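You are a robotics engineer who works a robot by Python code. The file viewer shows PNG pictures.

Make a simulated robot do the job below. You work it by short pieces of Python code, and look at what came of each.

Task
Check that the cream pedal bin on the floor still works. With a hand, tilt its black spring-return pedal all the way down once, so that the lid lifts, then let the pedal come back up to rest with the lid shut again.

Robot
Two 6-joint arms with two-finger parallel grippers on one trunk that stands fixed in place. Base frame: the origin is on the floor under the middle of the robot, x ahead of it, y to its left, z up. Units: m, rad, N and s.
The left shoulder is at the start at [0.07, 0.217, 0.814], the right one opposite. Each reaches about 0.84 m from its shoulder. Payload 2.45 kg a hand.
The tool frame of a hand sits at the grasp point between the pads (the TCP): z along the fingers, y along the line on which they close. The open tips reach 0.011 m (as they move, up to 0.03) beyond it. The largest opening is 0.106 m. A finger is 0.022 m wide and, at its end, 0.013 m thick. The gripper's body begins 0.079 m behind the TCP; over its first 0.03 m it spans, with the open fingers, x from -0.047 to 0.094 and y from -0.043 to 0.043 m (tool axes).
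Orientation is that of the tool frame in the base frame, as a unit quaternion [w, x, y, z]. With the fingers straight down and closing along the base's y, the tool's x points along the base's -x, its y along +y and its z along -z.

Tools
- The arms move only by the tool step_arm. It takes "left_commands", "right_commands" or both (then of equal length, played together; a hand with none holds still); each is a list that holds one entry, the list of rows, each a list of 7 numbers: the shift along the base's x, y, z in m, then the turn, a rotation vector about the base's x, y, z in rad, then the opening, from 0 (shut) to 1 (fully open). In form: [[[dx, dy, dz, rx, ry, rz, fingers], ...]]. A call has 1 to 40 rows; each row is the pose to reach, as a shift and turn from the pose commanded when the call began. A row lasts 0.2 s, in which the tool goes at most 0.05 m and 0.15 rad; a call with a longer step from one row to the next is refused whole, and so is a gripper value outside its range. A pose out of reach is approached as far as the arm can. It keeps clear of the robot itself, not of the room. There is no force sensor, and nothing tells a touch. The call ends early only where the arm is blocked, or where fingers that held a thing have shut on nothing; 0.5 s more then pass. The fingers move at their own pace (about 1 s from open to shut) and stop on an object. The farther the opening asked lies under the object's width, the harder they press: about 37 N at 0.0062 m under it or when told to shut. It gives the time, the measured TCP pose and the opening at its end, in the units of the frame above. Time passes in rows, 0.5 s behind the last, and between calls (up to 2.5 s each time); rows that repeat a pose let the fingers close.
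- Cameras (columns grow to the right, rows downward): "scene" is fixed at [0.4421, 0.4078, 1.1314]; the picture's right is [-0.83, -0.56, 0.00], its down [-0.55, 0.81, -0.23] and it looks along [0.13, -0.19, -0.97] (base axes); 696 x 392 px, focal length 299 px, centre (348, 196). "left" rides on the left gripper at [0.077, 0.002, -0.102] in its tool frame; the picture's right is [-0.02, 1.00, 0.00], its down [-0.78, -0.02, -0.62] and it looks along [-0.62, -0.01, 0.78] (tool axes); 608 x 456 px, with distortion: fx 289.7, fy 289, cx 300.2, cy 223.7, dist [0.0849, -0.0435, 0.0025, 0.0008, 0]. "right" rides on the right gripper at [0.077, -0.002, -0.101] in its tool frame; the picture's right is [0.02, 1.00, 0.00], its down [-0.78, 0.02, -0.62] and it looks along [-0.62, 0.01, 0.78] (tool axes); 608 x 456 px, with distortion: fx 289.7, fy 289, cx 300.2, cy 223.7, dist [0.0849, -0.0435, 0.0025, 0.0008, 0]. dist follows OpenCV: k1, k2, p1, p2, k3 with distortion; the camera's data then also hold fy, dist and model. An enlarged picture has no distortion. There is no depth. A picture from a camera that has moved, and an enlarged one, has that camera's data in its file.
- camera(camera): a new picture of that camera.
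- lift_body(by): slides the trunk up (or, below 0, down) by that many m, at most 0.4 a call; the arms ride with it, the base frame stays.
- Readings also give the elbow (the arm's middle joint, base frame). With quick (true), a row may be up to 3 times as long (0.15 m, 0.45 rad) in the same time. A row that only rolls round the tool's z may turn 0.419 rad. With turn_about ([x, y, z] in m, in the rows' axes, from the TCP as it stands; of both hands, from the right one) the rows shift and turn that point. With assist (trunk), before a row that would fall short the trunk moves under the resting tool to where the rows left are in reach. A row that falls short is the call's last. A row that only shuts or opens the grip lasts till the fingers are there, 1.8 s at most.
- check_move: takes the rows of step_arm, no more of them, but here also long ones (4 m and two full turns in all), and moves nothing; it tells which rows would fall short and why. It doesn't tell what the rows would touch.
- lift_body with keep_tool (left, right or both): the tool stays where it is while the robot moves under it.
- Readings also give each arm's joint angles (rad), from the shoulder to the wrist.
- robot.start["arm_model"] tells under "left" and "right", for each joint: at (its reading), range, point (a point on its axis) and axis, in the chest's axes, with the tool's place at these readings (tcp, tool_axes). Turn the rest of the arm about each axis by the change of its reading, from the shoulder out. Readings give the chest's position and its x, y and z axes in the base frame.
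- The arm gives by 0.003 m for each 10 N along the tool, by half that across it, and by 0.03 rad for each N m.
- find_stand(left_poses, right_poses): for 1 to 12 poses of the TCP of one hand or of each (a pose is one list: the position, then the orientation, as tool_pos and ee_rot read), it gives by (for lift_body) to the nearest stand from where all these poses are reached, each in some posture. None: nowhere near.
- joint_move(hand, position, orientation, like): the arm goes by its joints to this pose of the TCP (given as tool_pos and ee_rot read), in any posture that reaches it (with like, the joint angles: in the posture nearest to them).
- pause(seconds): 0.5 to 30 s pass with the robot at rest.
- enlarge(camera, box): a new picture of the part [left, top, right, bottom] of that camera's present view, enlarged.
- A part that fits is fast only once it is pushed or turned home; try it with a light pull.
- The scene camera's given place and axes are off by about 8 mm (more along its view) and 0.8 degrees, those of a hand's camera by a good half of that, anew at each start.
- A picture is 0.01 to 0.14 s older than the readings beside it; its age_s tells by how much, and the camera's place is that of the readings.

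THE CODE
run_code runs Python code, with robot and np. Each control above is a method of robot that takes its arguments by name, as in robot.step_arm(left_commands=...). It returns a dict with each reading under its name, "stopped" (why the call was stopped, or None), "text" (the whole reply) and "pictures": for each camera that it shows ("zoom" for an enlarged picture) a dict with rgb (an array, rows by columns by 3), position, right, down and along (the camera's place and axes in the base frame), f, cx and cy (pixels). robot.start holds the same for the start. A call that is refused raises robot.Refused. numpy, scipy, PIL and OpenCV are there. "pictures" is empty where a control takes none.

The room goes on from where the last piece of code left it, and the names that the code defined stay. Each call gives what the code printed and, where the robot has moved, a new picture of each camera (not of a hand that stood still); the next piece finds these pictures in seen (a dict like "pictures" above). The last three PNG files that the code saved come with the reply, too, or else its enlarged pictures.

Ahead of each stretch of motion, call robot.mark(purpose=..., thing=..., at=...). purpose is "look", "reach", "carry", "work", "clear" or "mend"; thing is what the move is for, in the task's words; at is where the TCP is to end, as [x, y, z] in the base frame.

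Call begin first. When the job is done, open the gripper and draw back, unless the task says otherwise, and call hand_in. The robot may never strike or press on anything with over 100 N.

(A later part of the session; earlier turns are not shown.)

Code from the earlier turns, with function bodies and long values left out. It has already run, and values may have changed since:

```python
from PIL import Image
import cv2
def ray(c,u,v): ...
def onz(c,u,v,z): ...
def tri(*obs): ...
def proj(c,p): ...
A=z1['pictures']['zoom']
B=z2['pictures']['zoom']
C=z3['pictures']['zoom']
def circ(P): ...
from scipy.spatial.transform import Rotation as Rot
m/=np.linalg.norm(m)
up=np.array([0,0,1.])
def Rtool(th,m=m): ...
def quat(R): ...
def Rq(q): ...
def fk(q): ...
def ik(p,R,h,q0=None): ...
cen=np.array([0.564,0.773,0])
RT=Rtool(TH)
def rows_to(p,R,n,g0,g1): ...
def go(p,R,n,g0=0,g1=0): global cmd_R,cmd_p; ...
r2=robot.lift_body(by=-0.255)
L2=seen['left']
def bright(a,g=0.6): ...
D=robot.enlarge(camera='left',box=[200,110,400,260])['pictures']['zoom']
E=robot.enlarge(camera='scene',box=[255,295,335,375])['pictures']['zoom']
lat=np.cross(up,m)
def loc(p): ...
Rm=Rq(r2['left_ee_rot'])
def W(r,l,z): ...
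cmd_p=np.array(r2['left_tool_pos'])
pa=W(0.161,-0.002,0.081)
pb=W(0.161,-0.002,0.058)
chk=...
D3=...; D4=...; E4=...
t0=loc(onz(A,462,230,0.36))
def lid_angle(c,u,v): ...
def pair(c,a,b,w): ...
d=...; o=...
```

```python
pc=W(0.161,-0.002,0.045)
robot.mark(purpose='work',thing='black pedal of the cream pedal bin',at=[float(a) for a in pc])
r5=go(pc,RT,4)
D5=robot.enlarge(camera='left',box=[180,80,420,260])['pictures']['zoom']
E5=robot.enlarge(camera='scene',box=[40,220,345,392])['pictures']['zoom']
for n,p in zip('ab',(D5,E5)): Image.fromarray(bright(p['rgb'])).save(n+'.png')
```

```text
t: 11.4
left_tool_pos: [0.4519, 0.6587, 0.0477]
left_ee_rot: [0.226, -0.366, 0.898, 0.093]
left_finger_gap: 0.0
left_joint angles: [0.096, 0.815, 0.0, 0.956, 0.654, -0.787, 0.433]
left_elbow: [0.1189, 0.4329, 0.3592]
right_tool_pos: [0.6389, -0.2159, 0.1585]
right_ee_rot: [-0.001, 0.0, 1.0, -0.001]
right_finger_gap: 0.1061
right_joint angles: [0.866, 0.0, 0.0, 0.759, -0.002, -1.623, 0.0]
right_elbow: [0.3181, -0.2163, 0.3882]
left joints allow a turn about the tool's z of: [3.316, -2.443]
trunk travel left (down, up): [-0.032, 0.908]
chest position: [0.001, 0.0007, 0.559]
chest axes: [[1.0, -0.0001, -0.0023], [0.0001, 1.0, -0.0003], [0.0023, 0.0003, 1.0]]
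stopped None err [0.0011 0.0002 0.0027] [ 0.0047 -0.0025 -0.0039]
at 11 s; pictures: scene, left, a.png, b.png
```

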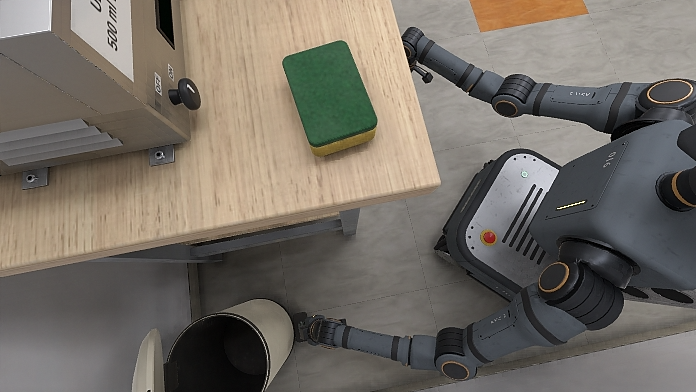

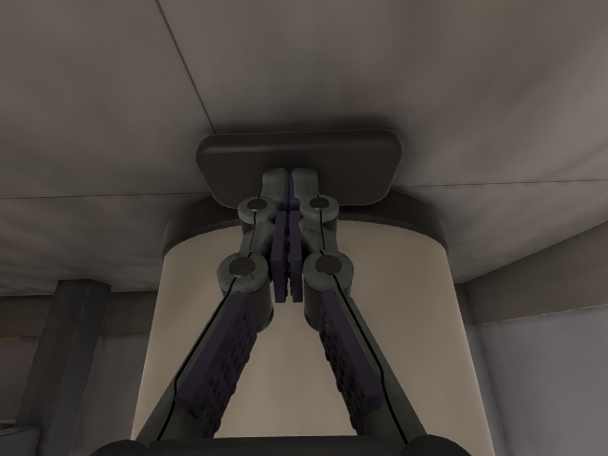

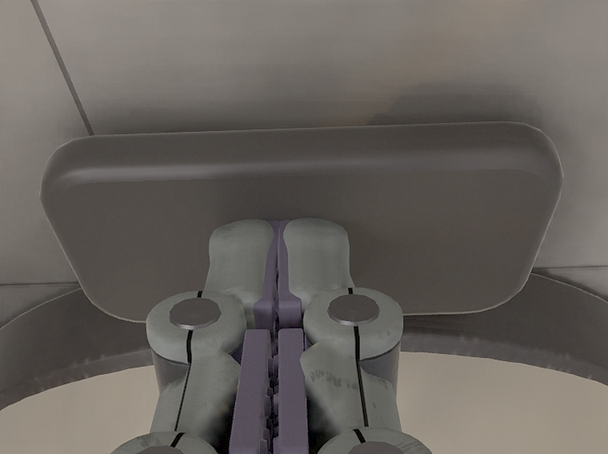

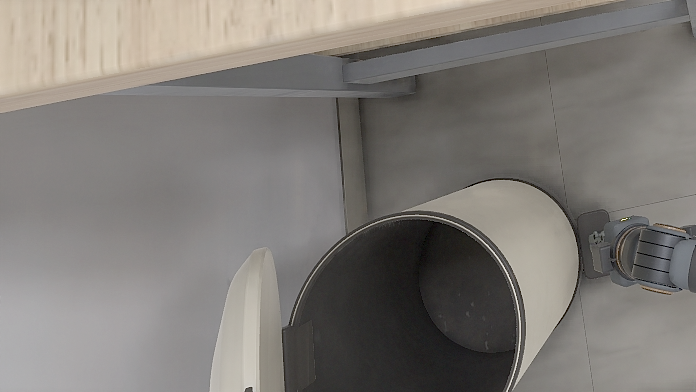

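```python
print(lid_angle(E5,246,388),pair(D5,(41,191),(564,175),0.094))
pd=W(0.161,-0.002,0.037)
robot.mark(purpose='work',thing='black pedal of the cream pedal bin',at=[float(a) for a in pd])
r6=go(pd,RT,4)
D6=robot.enlarge(camera='left',box=[180,80,420,260])['pictures']['zoom']
E6=robot.enlarge(camera='scene',box=[40,220,345,392])['pictures']['zoom']
for n,p in zip('ab',(D6,E6)): Image.fromarray(bright(p['rgb'])).save(n+'.png')
```

```text
(np.float64(14.312433822520068), np.float64(61.50000000000001)) [ 0.167  -0.0026  0.0171]
t: 12.4
left_tool_pos: [0.4518, 0.6582, 0.0434]
left_ee_rot: [0.226, -0.366, 0.898, 0.094]
left_finger_gap: 0.0
left_joint angles: [0.112, 0.803, 0.0, 0.932, 0.648, -0.778, 0.419]
left_elbow: [0.1224, 0.4312, 0.3558]
right_tool_pos: [0.6387, -0.216, 0.1586]
right_ee_rot: [-0.001, 0.0, 1.0, 0.0]
right_finger_gap: 0.1061
right_joint angles: [0.866, 0.0, 0.0, 0.757, -0.002, -1.621, 0.0]
right_elbow: [0.3181, -0.2163, 0.3882]
left joints allow a turn about the tool's z of: [3.316, -2.618]
trunk travel left (down, up): [-0.032, 0.908]
chest position: [0.0004, -0.0001, 0.5593]
chest axes: [[1.0, 0.0002, -0.0013], [-0.0002, 1.0, 0.0012], [0.0013, -0.0012, 1.0]]
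stopped None err [ 0.001  -0.0003  0.0064] [ 0.0065 -0.0018 -0.0034]
at 12 s; pictures: scene, a.png, b.png
```

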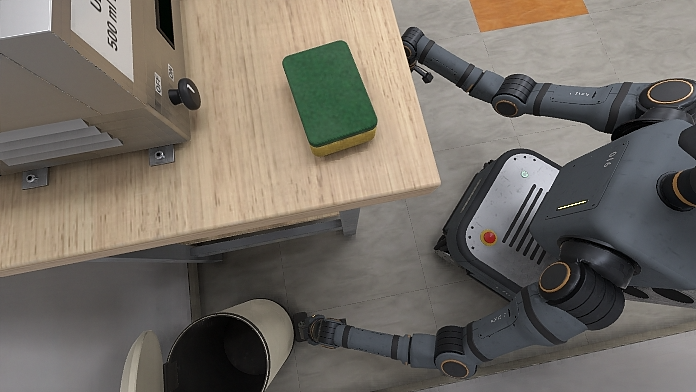

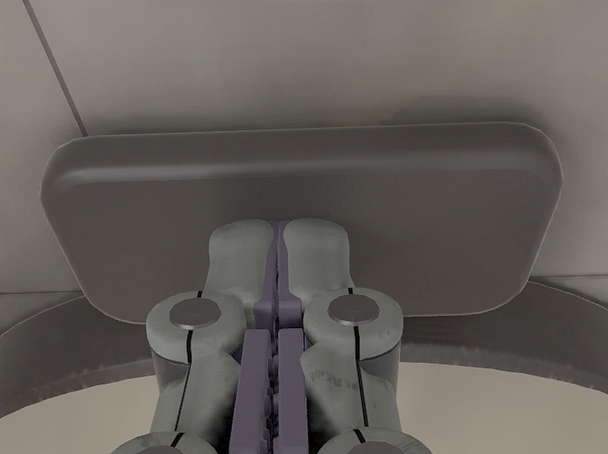

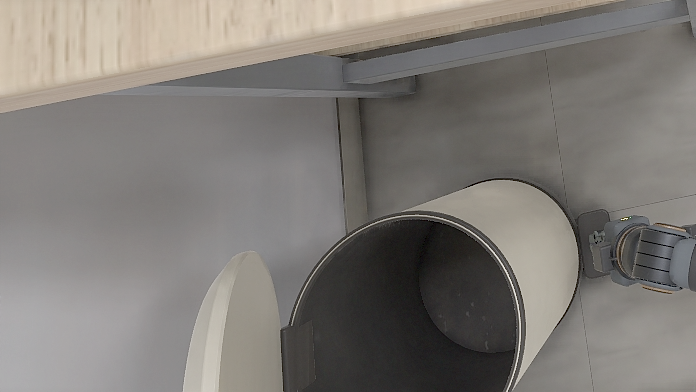

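```python
c=robot.camera(camera='left');print(c['text'])
print(pair(D6,(41,191),(564,175),0.094))
D7=robot.enlarge(camera='left',box=[180,80,420,260])['pictures']['zoom']
E7=robot.enlarge(camera='scene',box=[40,220,345,392])['pictures']['zoom']
print(D6['position'],D7['position'])
for n,p in zip('ab',(D7,E7)): Image.fromarray(bright(p['rgb'])).save(n+'.png')
# underside of the pedal's front edge
for cc,v in ((D3,110),(D5,127),(D6,127)):
    o,d=ray(cc,300,v)
    print([loc(o+d*(loc(o)[0]-r)/(d@m)) for r in (0.168,0.171,0.174)])
# lid rim overlay
im=bright(E7['rgb']).copy()
for a,col in ((70,(255,0,0)),(75,(0,255,0)),(80,(0,0,255))):
    a=np.radians(a);h=np.array([-0.13,0.352])
    for t in np.linspace(0,2*np.pi,120):
        d=np.array([0.125*np.cos(t),0.352])-h;q=h+np.array([[np.cos(a),-np.sin(a)],[np.sin(a),np.cos(a)]])@d
        u=proj(E7,W(q[0],0.125*np.sin(t),q[1]));cv2.circle(im,(int(u[0]),int(u[1])),1,col,-1)
Image.fromarray(im).save('c.png')
```

```text
taken
[ 0.1671 -0.0017  0.0153]
[0.3672 0.5792 0.0972] [0.3672 0.5792 0.0972]
[array([ 0.168 , -0.0038,  0.0311]), array([ 0.171 , -0.0038,  0.0338]), array([ 0.174 , -0.0037,  0.0366])]
[array([ 0.168 , -0.0026,  0.0053]), array([ 0.171 , -0.0026,  0.0079]), array([ 0.174 , -0.0025,  0.0105])]
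[array([ 0.168 , -0.0017,  0.0035]), array([ 0.171 , -0.0016,  0.0061]), array([ 0.174 , -0.0016,  0.0087])]
at 12 s; pictures: a.png, b.png, c.png
```

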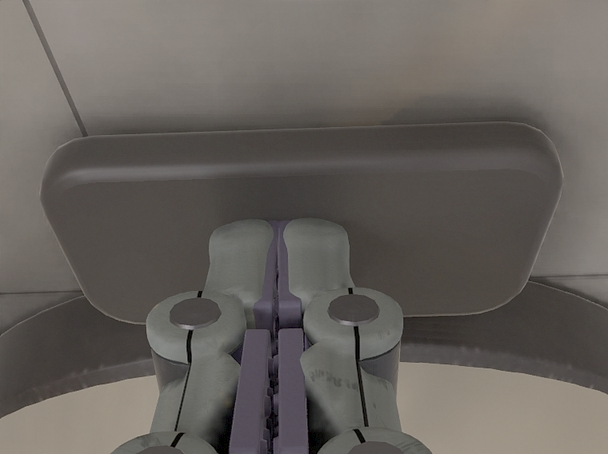

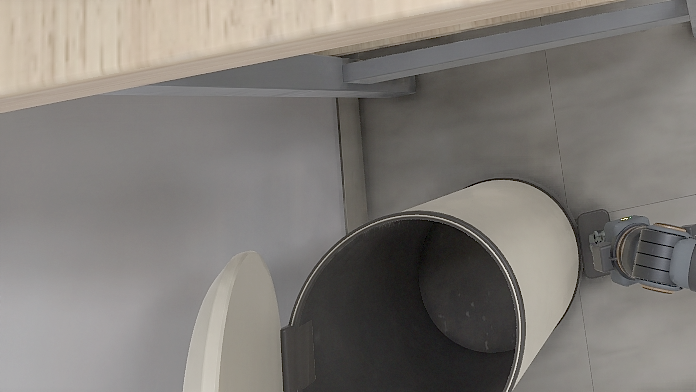

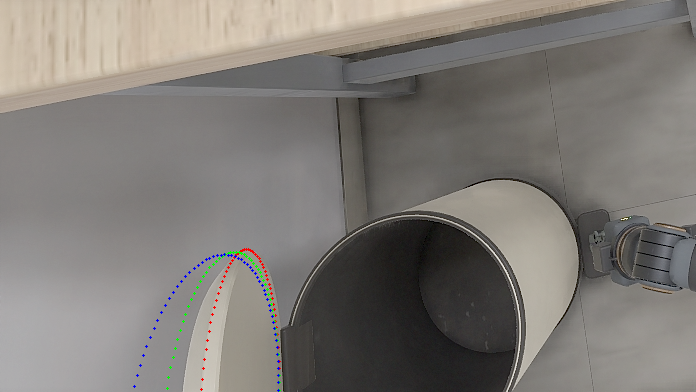

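```python
pe=W(0.161,-0.002,0.0337)
robot.mark(purpose='work',thing='black pedal of the cream pedal bin',at=[float(a) for a in pe])
r8=go(pe,RT,2)
D8=robot.enlarge(camera='left',box=[180,80,420,260])['pictures']['zoom']
E8=robot.enlarge(camera='scene',box=[40,220,345,392])['pictures']['zoom']
for n,p in zip('ab',(D8,E8)): Image.fromarray(bright(p['rgb'])).save(n+'.png')
Image.fromarray(np.clip(np.abs(E8['rgb'].astype(int)-E7['rgb'])*5,0,255).astype(np.uint8)).save('c.png')
```

```text
t: 13.1
left_tool_pos: [0.4518, 0.6581, 0.0433]
left_ee_rot: [0.227, -0.366, 0.897, 0.096]
left_finger_gap: 0.0
left_joint angles: [0.112, 0.799, 0.0, 0.93, 0.644, -0.773, 0.419]
left_elbow: [0.122, 0.4288, 0.3582]
right_tool_pos: [0.6387, -0.2162, 0.1586]
right_ee_rot: [0.0, 0.0, 1.0, 0.001]
right_finger_gap: 0.1061
right_joint angles: [0.867, 0.0, 0.0, 0.754, -0.002, -1.621, 0.0]
right_elbow: [0.3178, -0.2128, 0.3918]
left joints allow a turn about the tool's z of: [3.316, -2.618]
trunk travel left (down, up): [-0.032, 0.908]
chest position: [0.0001, -0.001, 0.5596]
chest axes: [[1.0, 0.0001, -0.0006], [-0.0001, 1.0, 0.0023], [0.0006, -0.0023, 1.0]]
stopped None err [ 0.001  -0.0004  0.0096] [ 0.011  -0.0025 -0.002 ]
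at 13 s; pictures: scene, a.png, b.png, c.png
```

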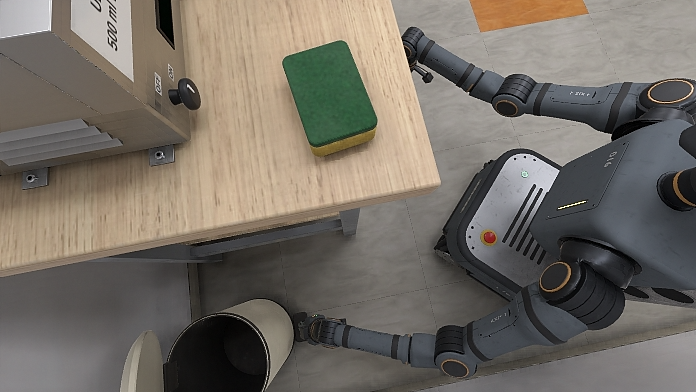

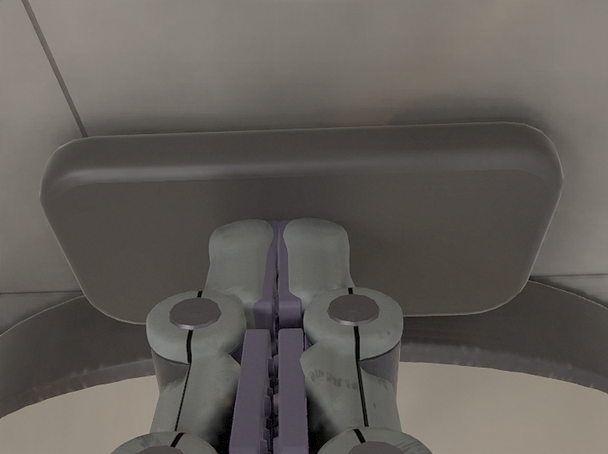

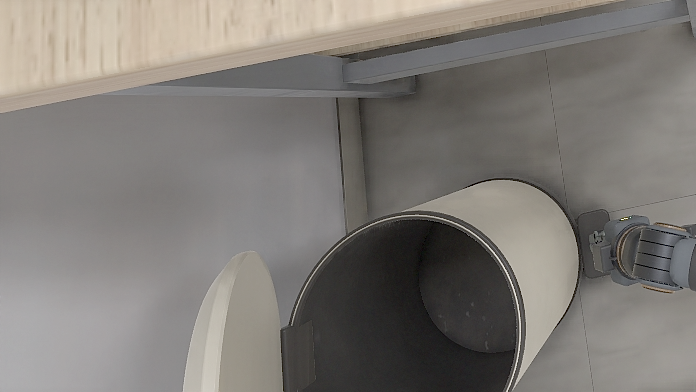

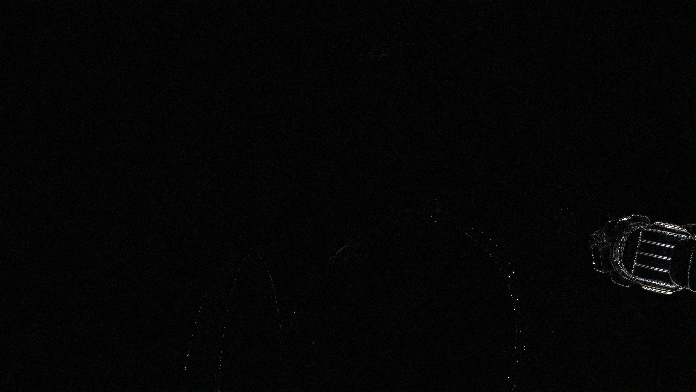

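```python
way=[(0.161,0.038,0),(0.161,0.044,0),(0.161,0.050,0),(0.161,0.056,0),(0.161,0.062,0),(0.161,0.068,0),(0.161,0.074,0),(0.162,0.081,0),(0.168,0.089,0),(0.184,0.096,0.15),(0.210,0.101,0.4),(0.240,0.104,0.7),(0.265,0.105,1),(0.277,0.105,1)]
rows=[[float(a) for a in list(W(r,-0.002,z)-cmd_p)+[0,0,0,g]] for r,z,g in way]
pf=W(0.277,-0.002,0.105)
print(ik(pf,RT,0.5584,r8['left_joint angles']))
chk=robot.check_move(left_commands=[rows])['text'];print(chk)
if 'every row' in chk:
    robot.mark(purpose='clear',thing='black pedal of the cream pedal bin',at=[float(a) for a in pf])
    r9=robot.step_arm(left_commands=[rows]);cmd_p=pf;print(r9['text'],r9['stopped'])
```

```text
(array([-0.8574,  1.5709,  0.    ,  1.6903,  0.6496, -0.5785,  1.5985]), np.float64(0.005166308230974626), array([0.0873, 0.5135, 0.5372]))
left hand would fall short: row 14 (row 14: the arm can't take that pose from this posture; short by 0.013 m and 0.0 rad; the last pose is in reach with the trunk moved by 0.05 m; with assist the robot looks for a place from which the rows are in reach)
at 13 s; pictures: scene
```

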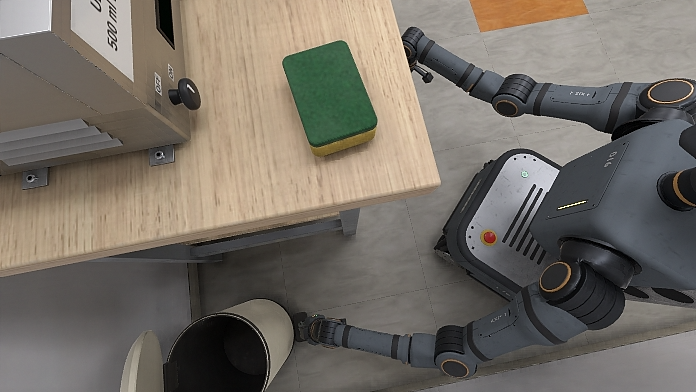

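```python
for r,l,z,th in [(0.25,0,0.10,28),(0.26,-0.03,0.10,28),(0.26,-0.05,0.11,28),(0.26,-0.03,0.11,15),(0.26,0,0.11,10),(0.26,-0.04,0.12,15),(0.27,-0.05,0.10,28)]:
    print(r,l,z,th,W(r,l,z),ik(W(r,l,z),Rtool(np.radians(th)),0.5584,r8['left_joint angles']))
```

```text
0.25 0 0.1 28 [0.386  0.5975 0.1   ] (array([-0.5852,  1.2923,  0.    ,  1.586 ,  0.744 , -0.7106,  1.1593]), np.float64(2.8792010070915415e-09), array([0.0476, 0.5021, 0.4749]))
0.26 -0.03 0.1 28 [0.3999 0.5691 0.1   ] (array([-0.4777,  1.1693,  0.    ,  1.6369,  0.6514, -0.8453,  1.1226]), np.float64(7.661823190384992e-14), array([0.041 , 0.4899, 0.4425]))
0.26 -0.05 0.11 28 [0.414  0.5549 0.11  ] (array([-0.4105,  1.1236,  0.    ,  1.666 ,  0.6255, -0.9294,  1.0992]), np.float64(6.31297983162481e-14), array([0.044 , 0.4843, 0.4296]))
0.26 -0.03 0.11 15 [0.3999 0.5691 0.11  ] (array([-0.3031,  1.1437,  0.    ,  1.5167,  0.9621, -1.059 ,  0.8072]), np.float64(6.230019113819181e-10), array([0.0597, 0.4868, 0.4329]))
0.26 0 0.11 10 [0.3789 0.5905 0.11  ] (array([-0.328 ,  1.2067,  0.    ,  1.4293,  1.1377, -1.0602,  0.6869]), np.float64(3.4430293014430272e-12), array([0.0621, 0.494 , 0.4496]))
0.26 -0.04 0.12 15 [0.4069 0.562  0.12  ] (array([-0.2836,  1.1479,  0.    ,  1.5431,  0.9559, -1.0934,  0.8275]), np.float64(2.1247736560766497e-09), array([0.0625, 0.4873, 0.4339]))
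0.27 -0.05 0.1 28 [0.4068 0.5478 0.1   ] (array([-0.429 ,  1.0963,  0.    ,  1.6779,  0.5866, -0.9246,  1.1159]), np.float64(4.5240751442883316e-09), array([0.0386, 0.4807, 0.4234]))
at 13 s; pictures: none, as the robot has not moved
```

```python
pf=W(0.27,-0.035,0.115);Rf=Rtool(np.radians(14));rv=Rot.from_matrix(Rf@RT.T).as_rotvec()
rows=[[float(a) for a in list(W(0.161,-0.002,z)-cmd_p)+[0,0,0,0]] for z in (0.038,0.044,0.050,0.056,0.062,0.068,0.074,0.081)]
for s,z,g in [(0.06,0.090,0),(0.2,0.099,0.15),(0.43,0.106,0.4),(0.68,0.111,0.7),(0.89,0.114,1),(1,0.115,1)]:
    rows.append([float(a) for a in list(W(0.161+0.109*s,-0.002-0.033*s,z)-cmd_p)+list(rv*s)+[g]])
chk=robot.check_move(left_commands=[rows])['text'];print(chk)
if 'every row' in chk:
    robot.mark(purpose='clear',thing='black pedal of the cream pedal bin',at=[float(a) for a in pf])
    r9=robot.step_arm(left_commands=[rows]);cmd_p=pf;cmd_R=Rf;print(r9['text'],r9['stopped'])
```

```text
every row is in reach
t: 16.3
left_tool_pos: [0.3977, 0.5577, 0.1127]
left_ee_rot: [0.113, -0.377, 0.918, 0.049]
left_finger_gap: 0.1059
left_joint angles: [-0.36, 1.201, 0.0, 1.58, 0.991, -1.045, 0.876]
left_elbow: [0.0587, 0.4937, 0.449]
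right_tool_pos: [0.6389, -0.2159, 0.1585]
right_ee_rot: [-0.001, 0.0, 1.0, -0.001]
right_finger_gap: 0.1061
right_joint angles: [0.866, 0.0, 0.0, 0.759, 0.0, -1.623, 0.0]
right_elbow: [0.3143, -0.2152, 0.3884]
left joints allow a turn about the tool's z of: [3.84, -2.094]
trunk travel left (down, up): [-0.032, 0.908]
chest position: [0.003, 0.0003, 0.5592]
chest axes: [[1.0, 0.0, -0.0028], [0.0, 1.0, -0.0013], [0.0028, 0.0013, 1.0]] None
at 16 s; pictures: scene, left
```

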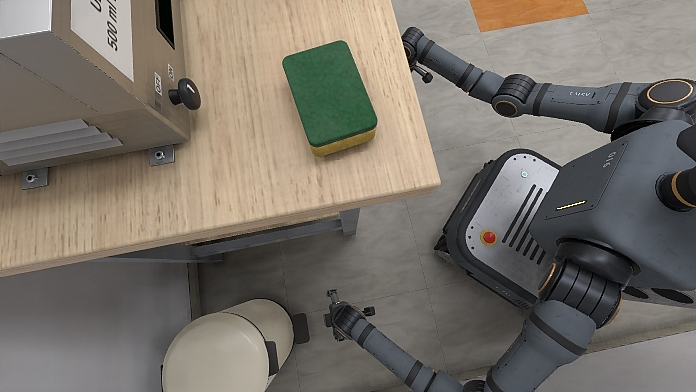

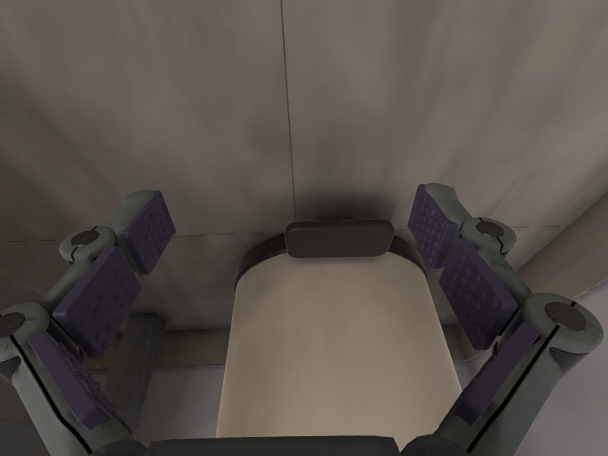

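```python
A2=robot.enlarge(camera='scene',box=[150,270,330,392])['pictures']['zoom']
Image.fromarray(A2['rgb']).save('a.png')
Image.fromarray(np.clip(np.abs(A2['rgb'].astype(int)-A['rgb'])*5,0,255).astype(np.uint8)).save('b.png')
print(pair(seen['left'],(285,231),(394,228),0.094))
```

```text
[ 0.1662 -0.0025  0.0441]
at 16 s; pictures: a.png, b.png
```

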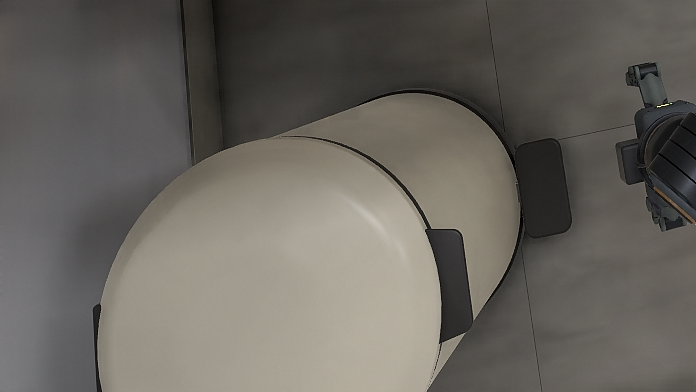

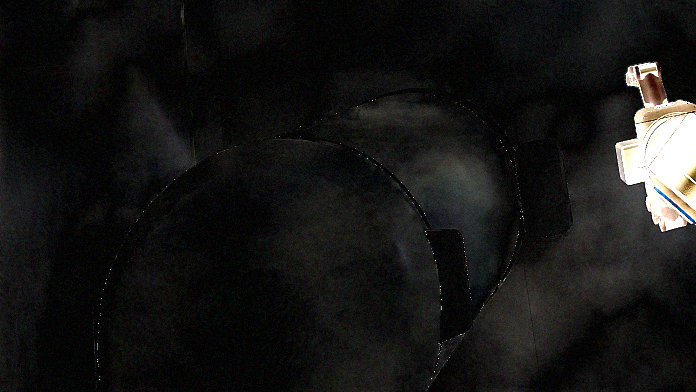

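Request:
hand_in()

```text
Handed in.
```

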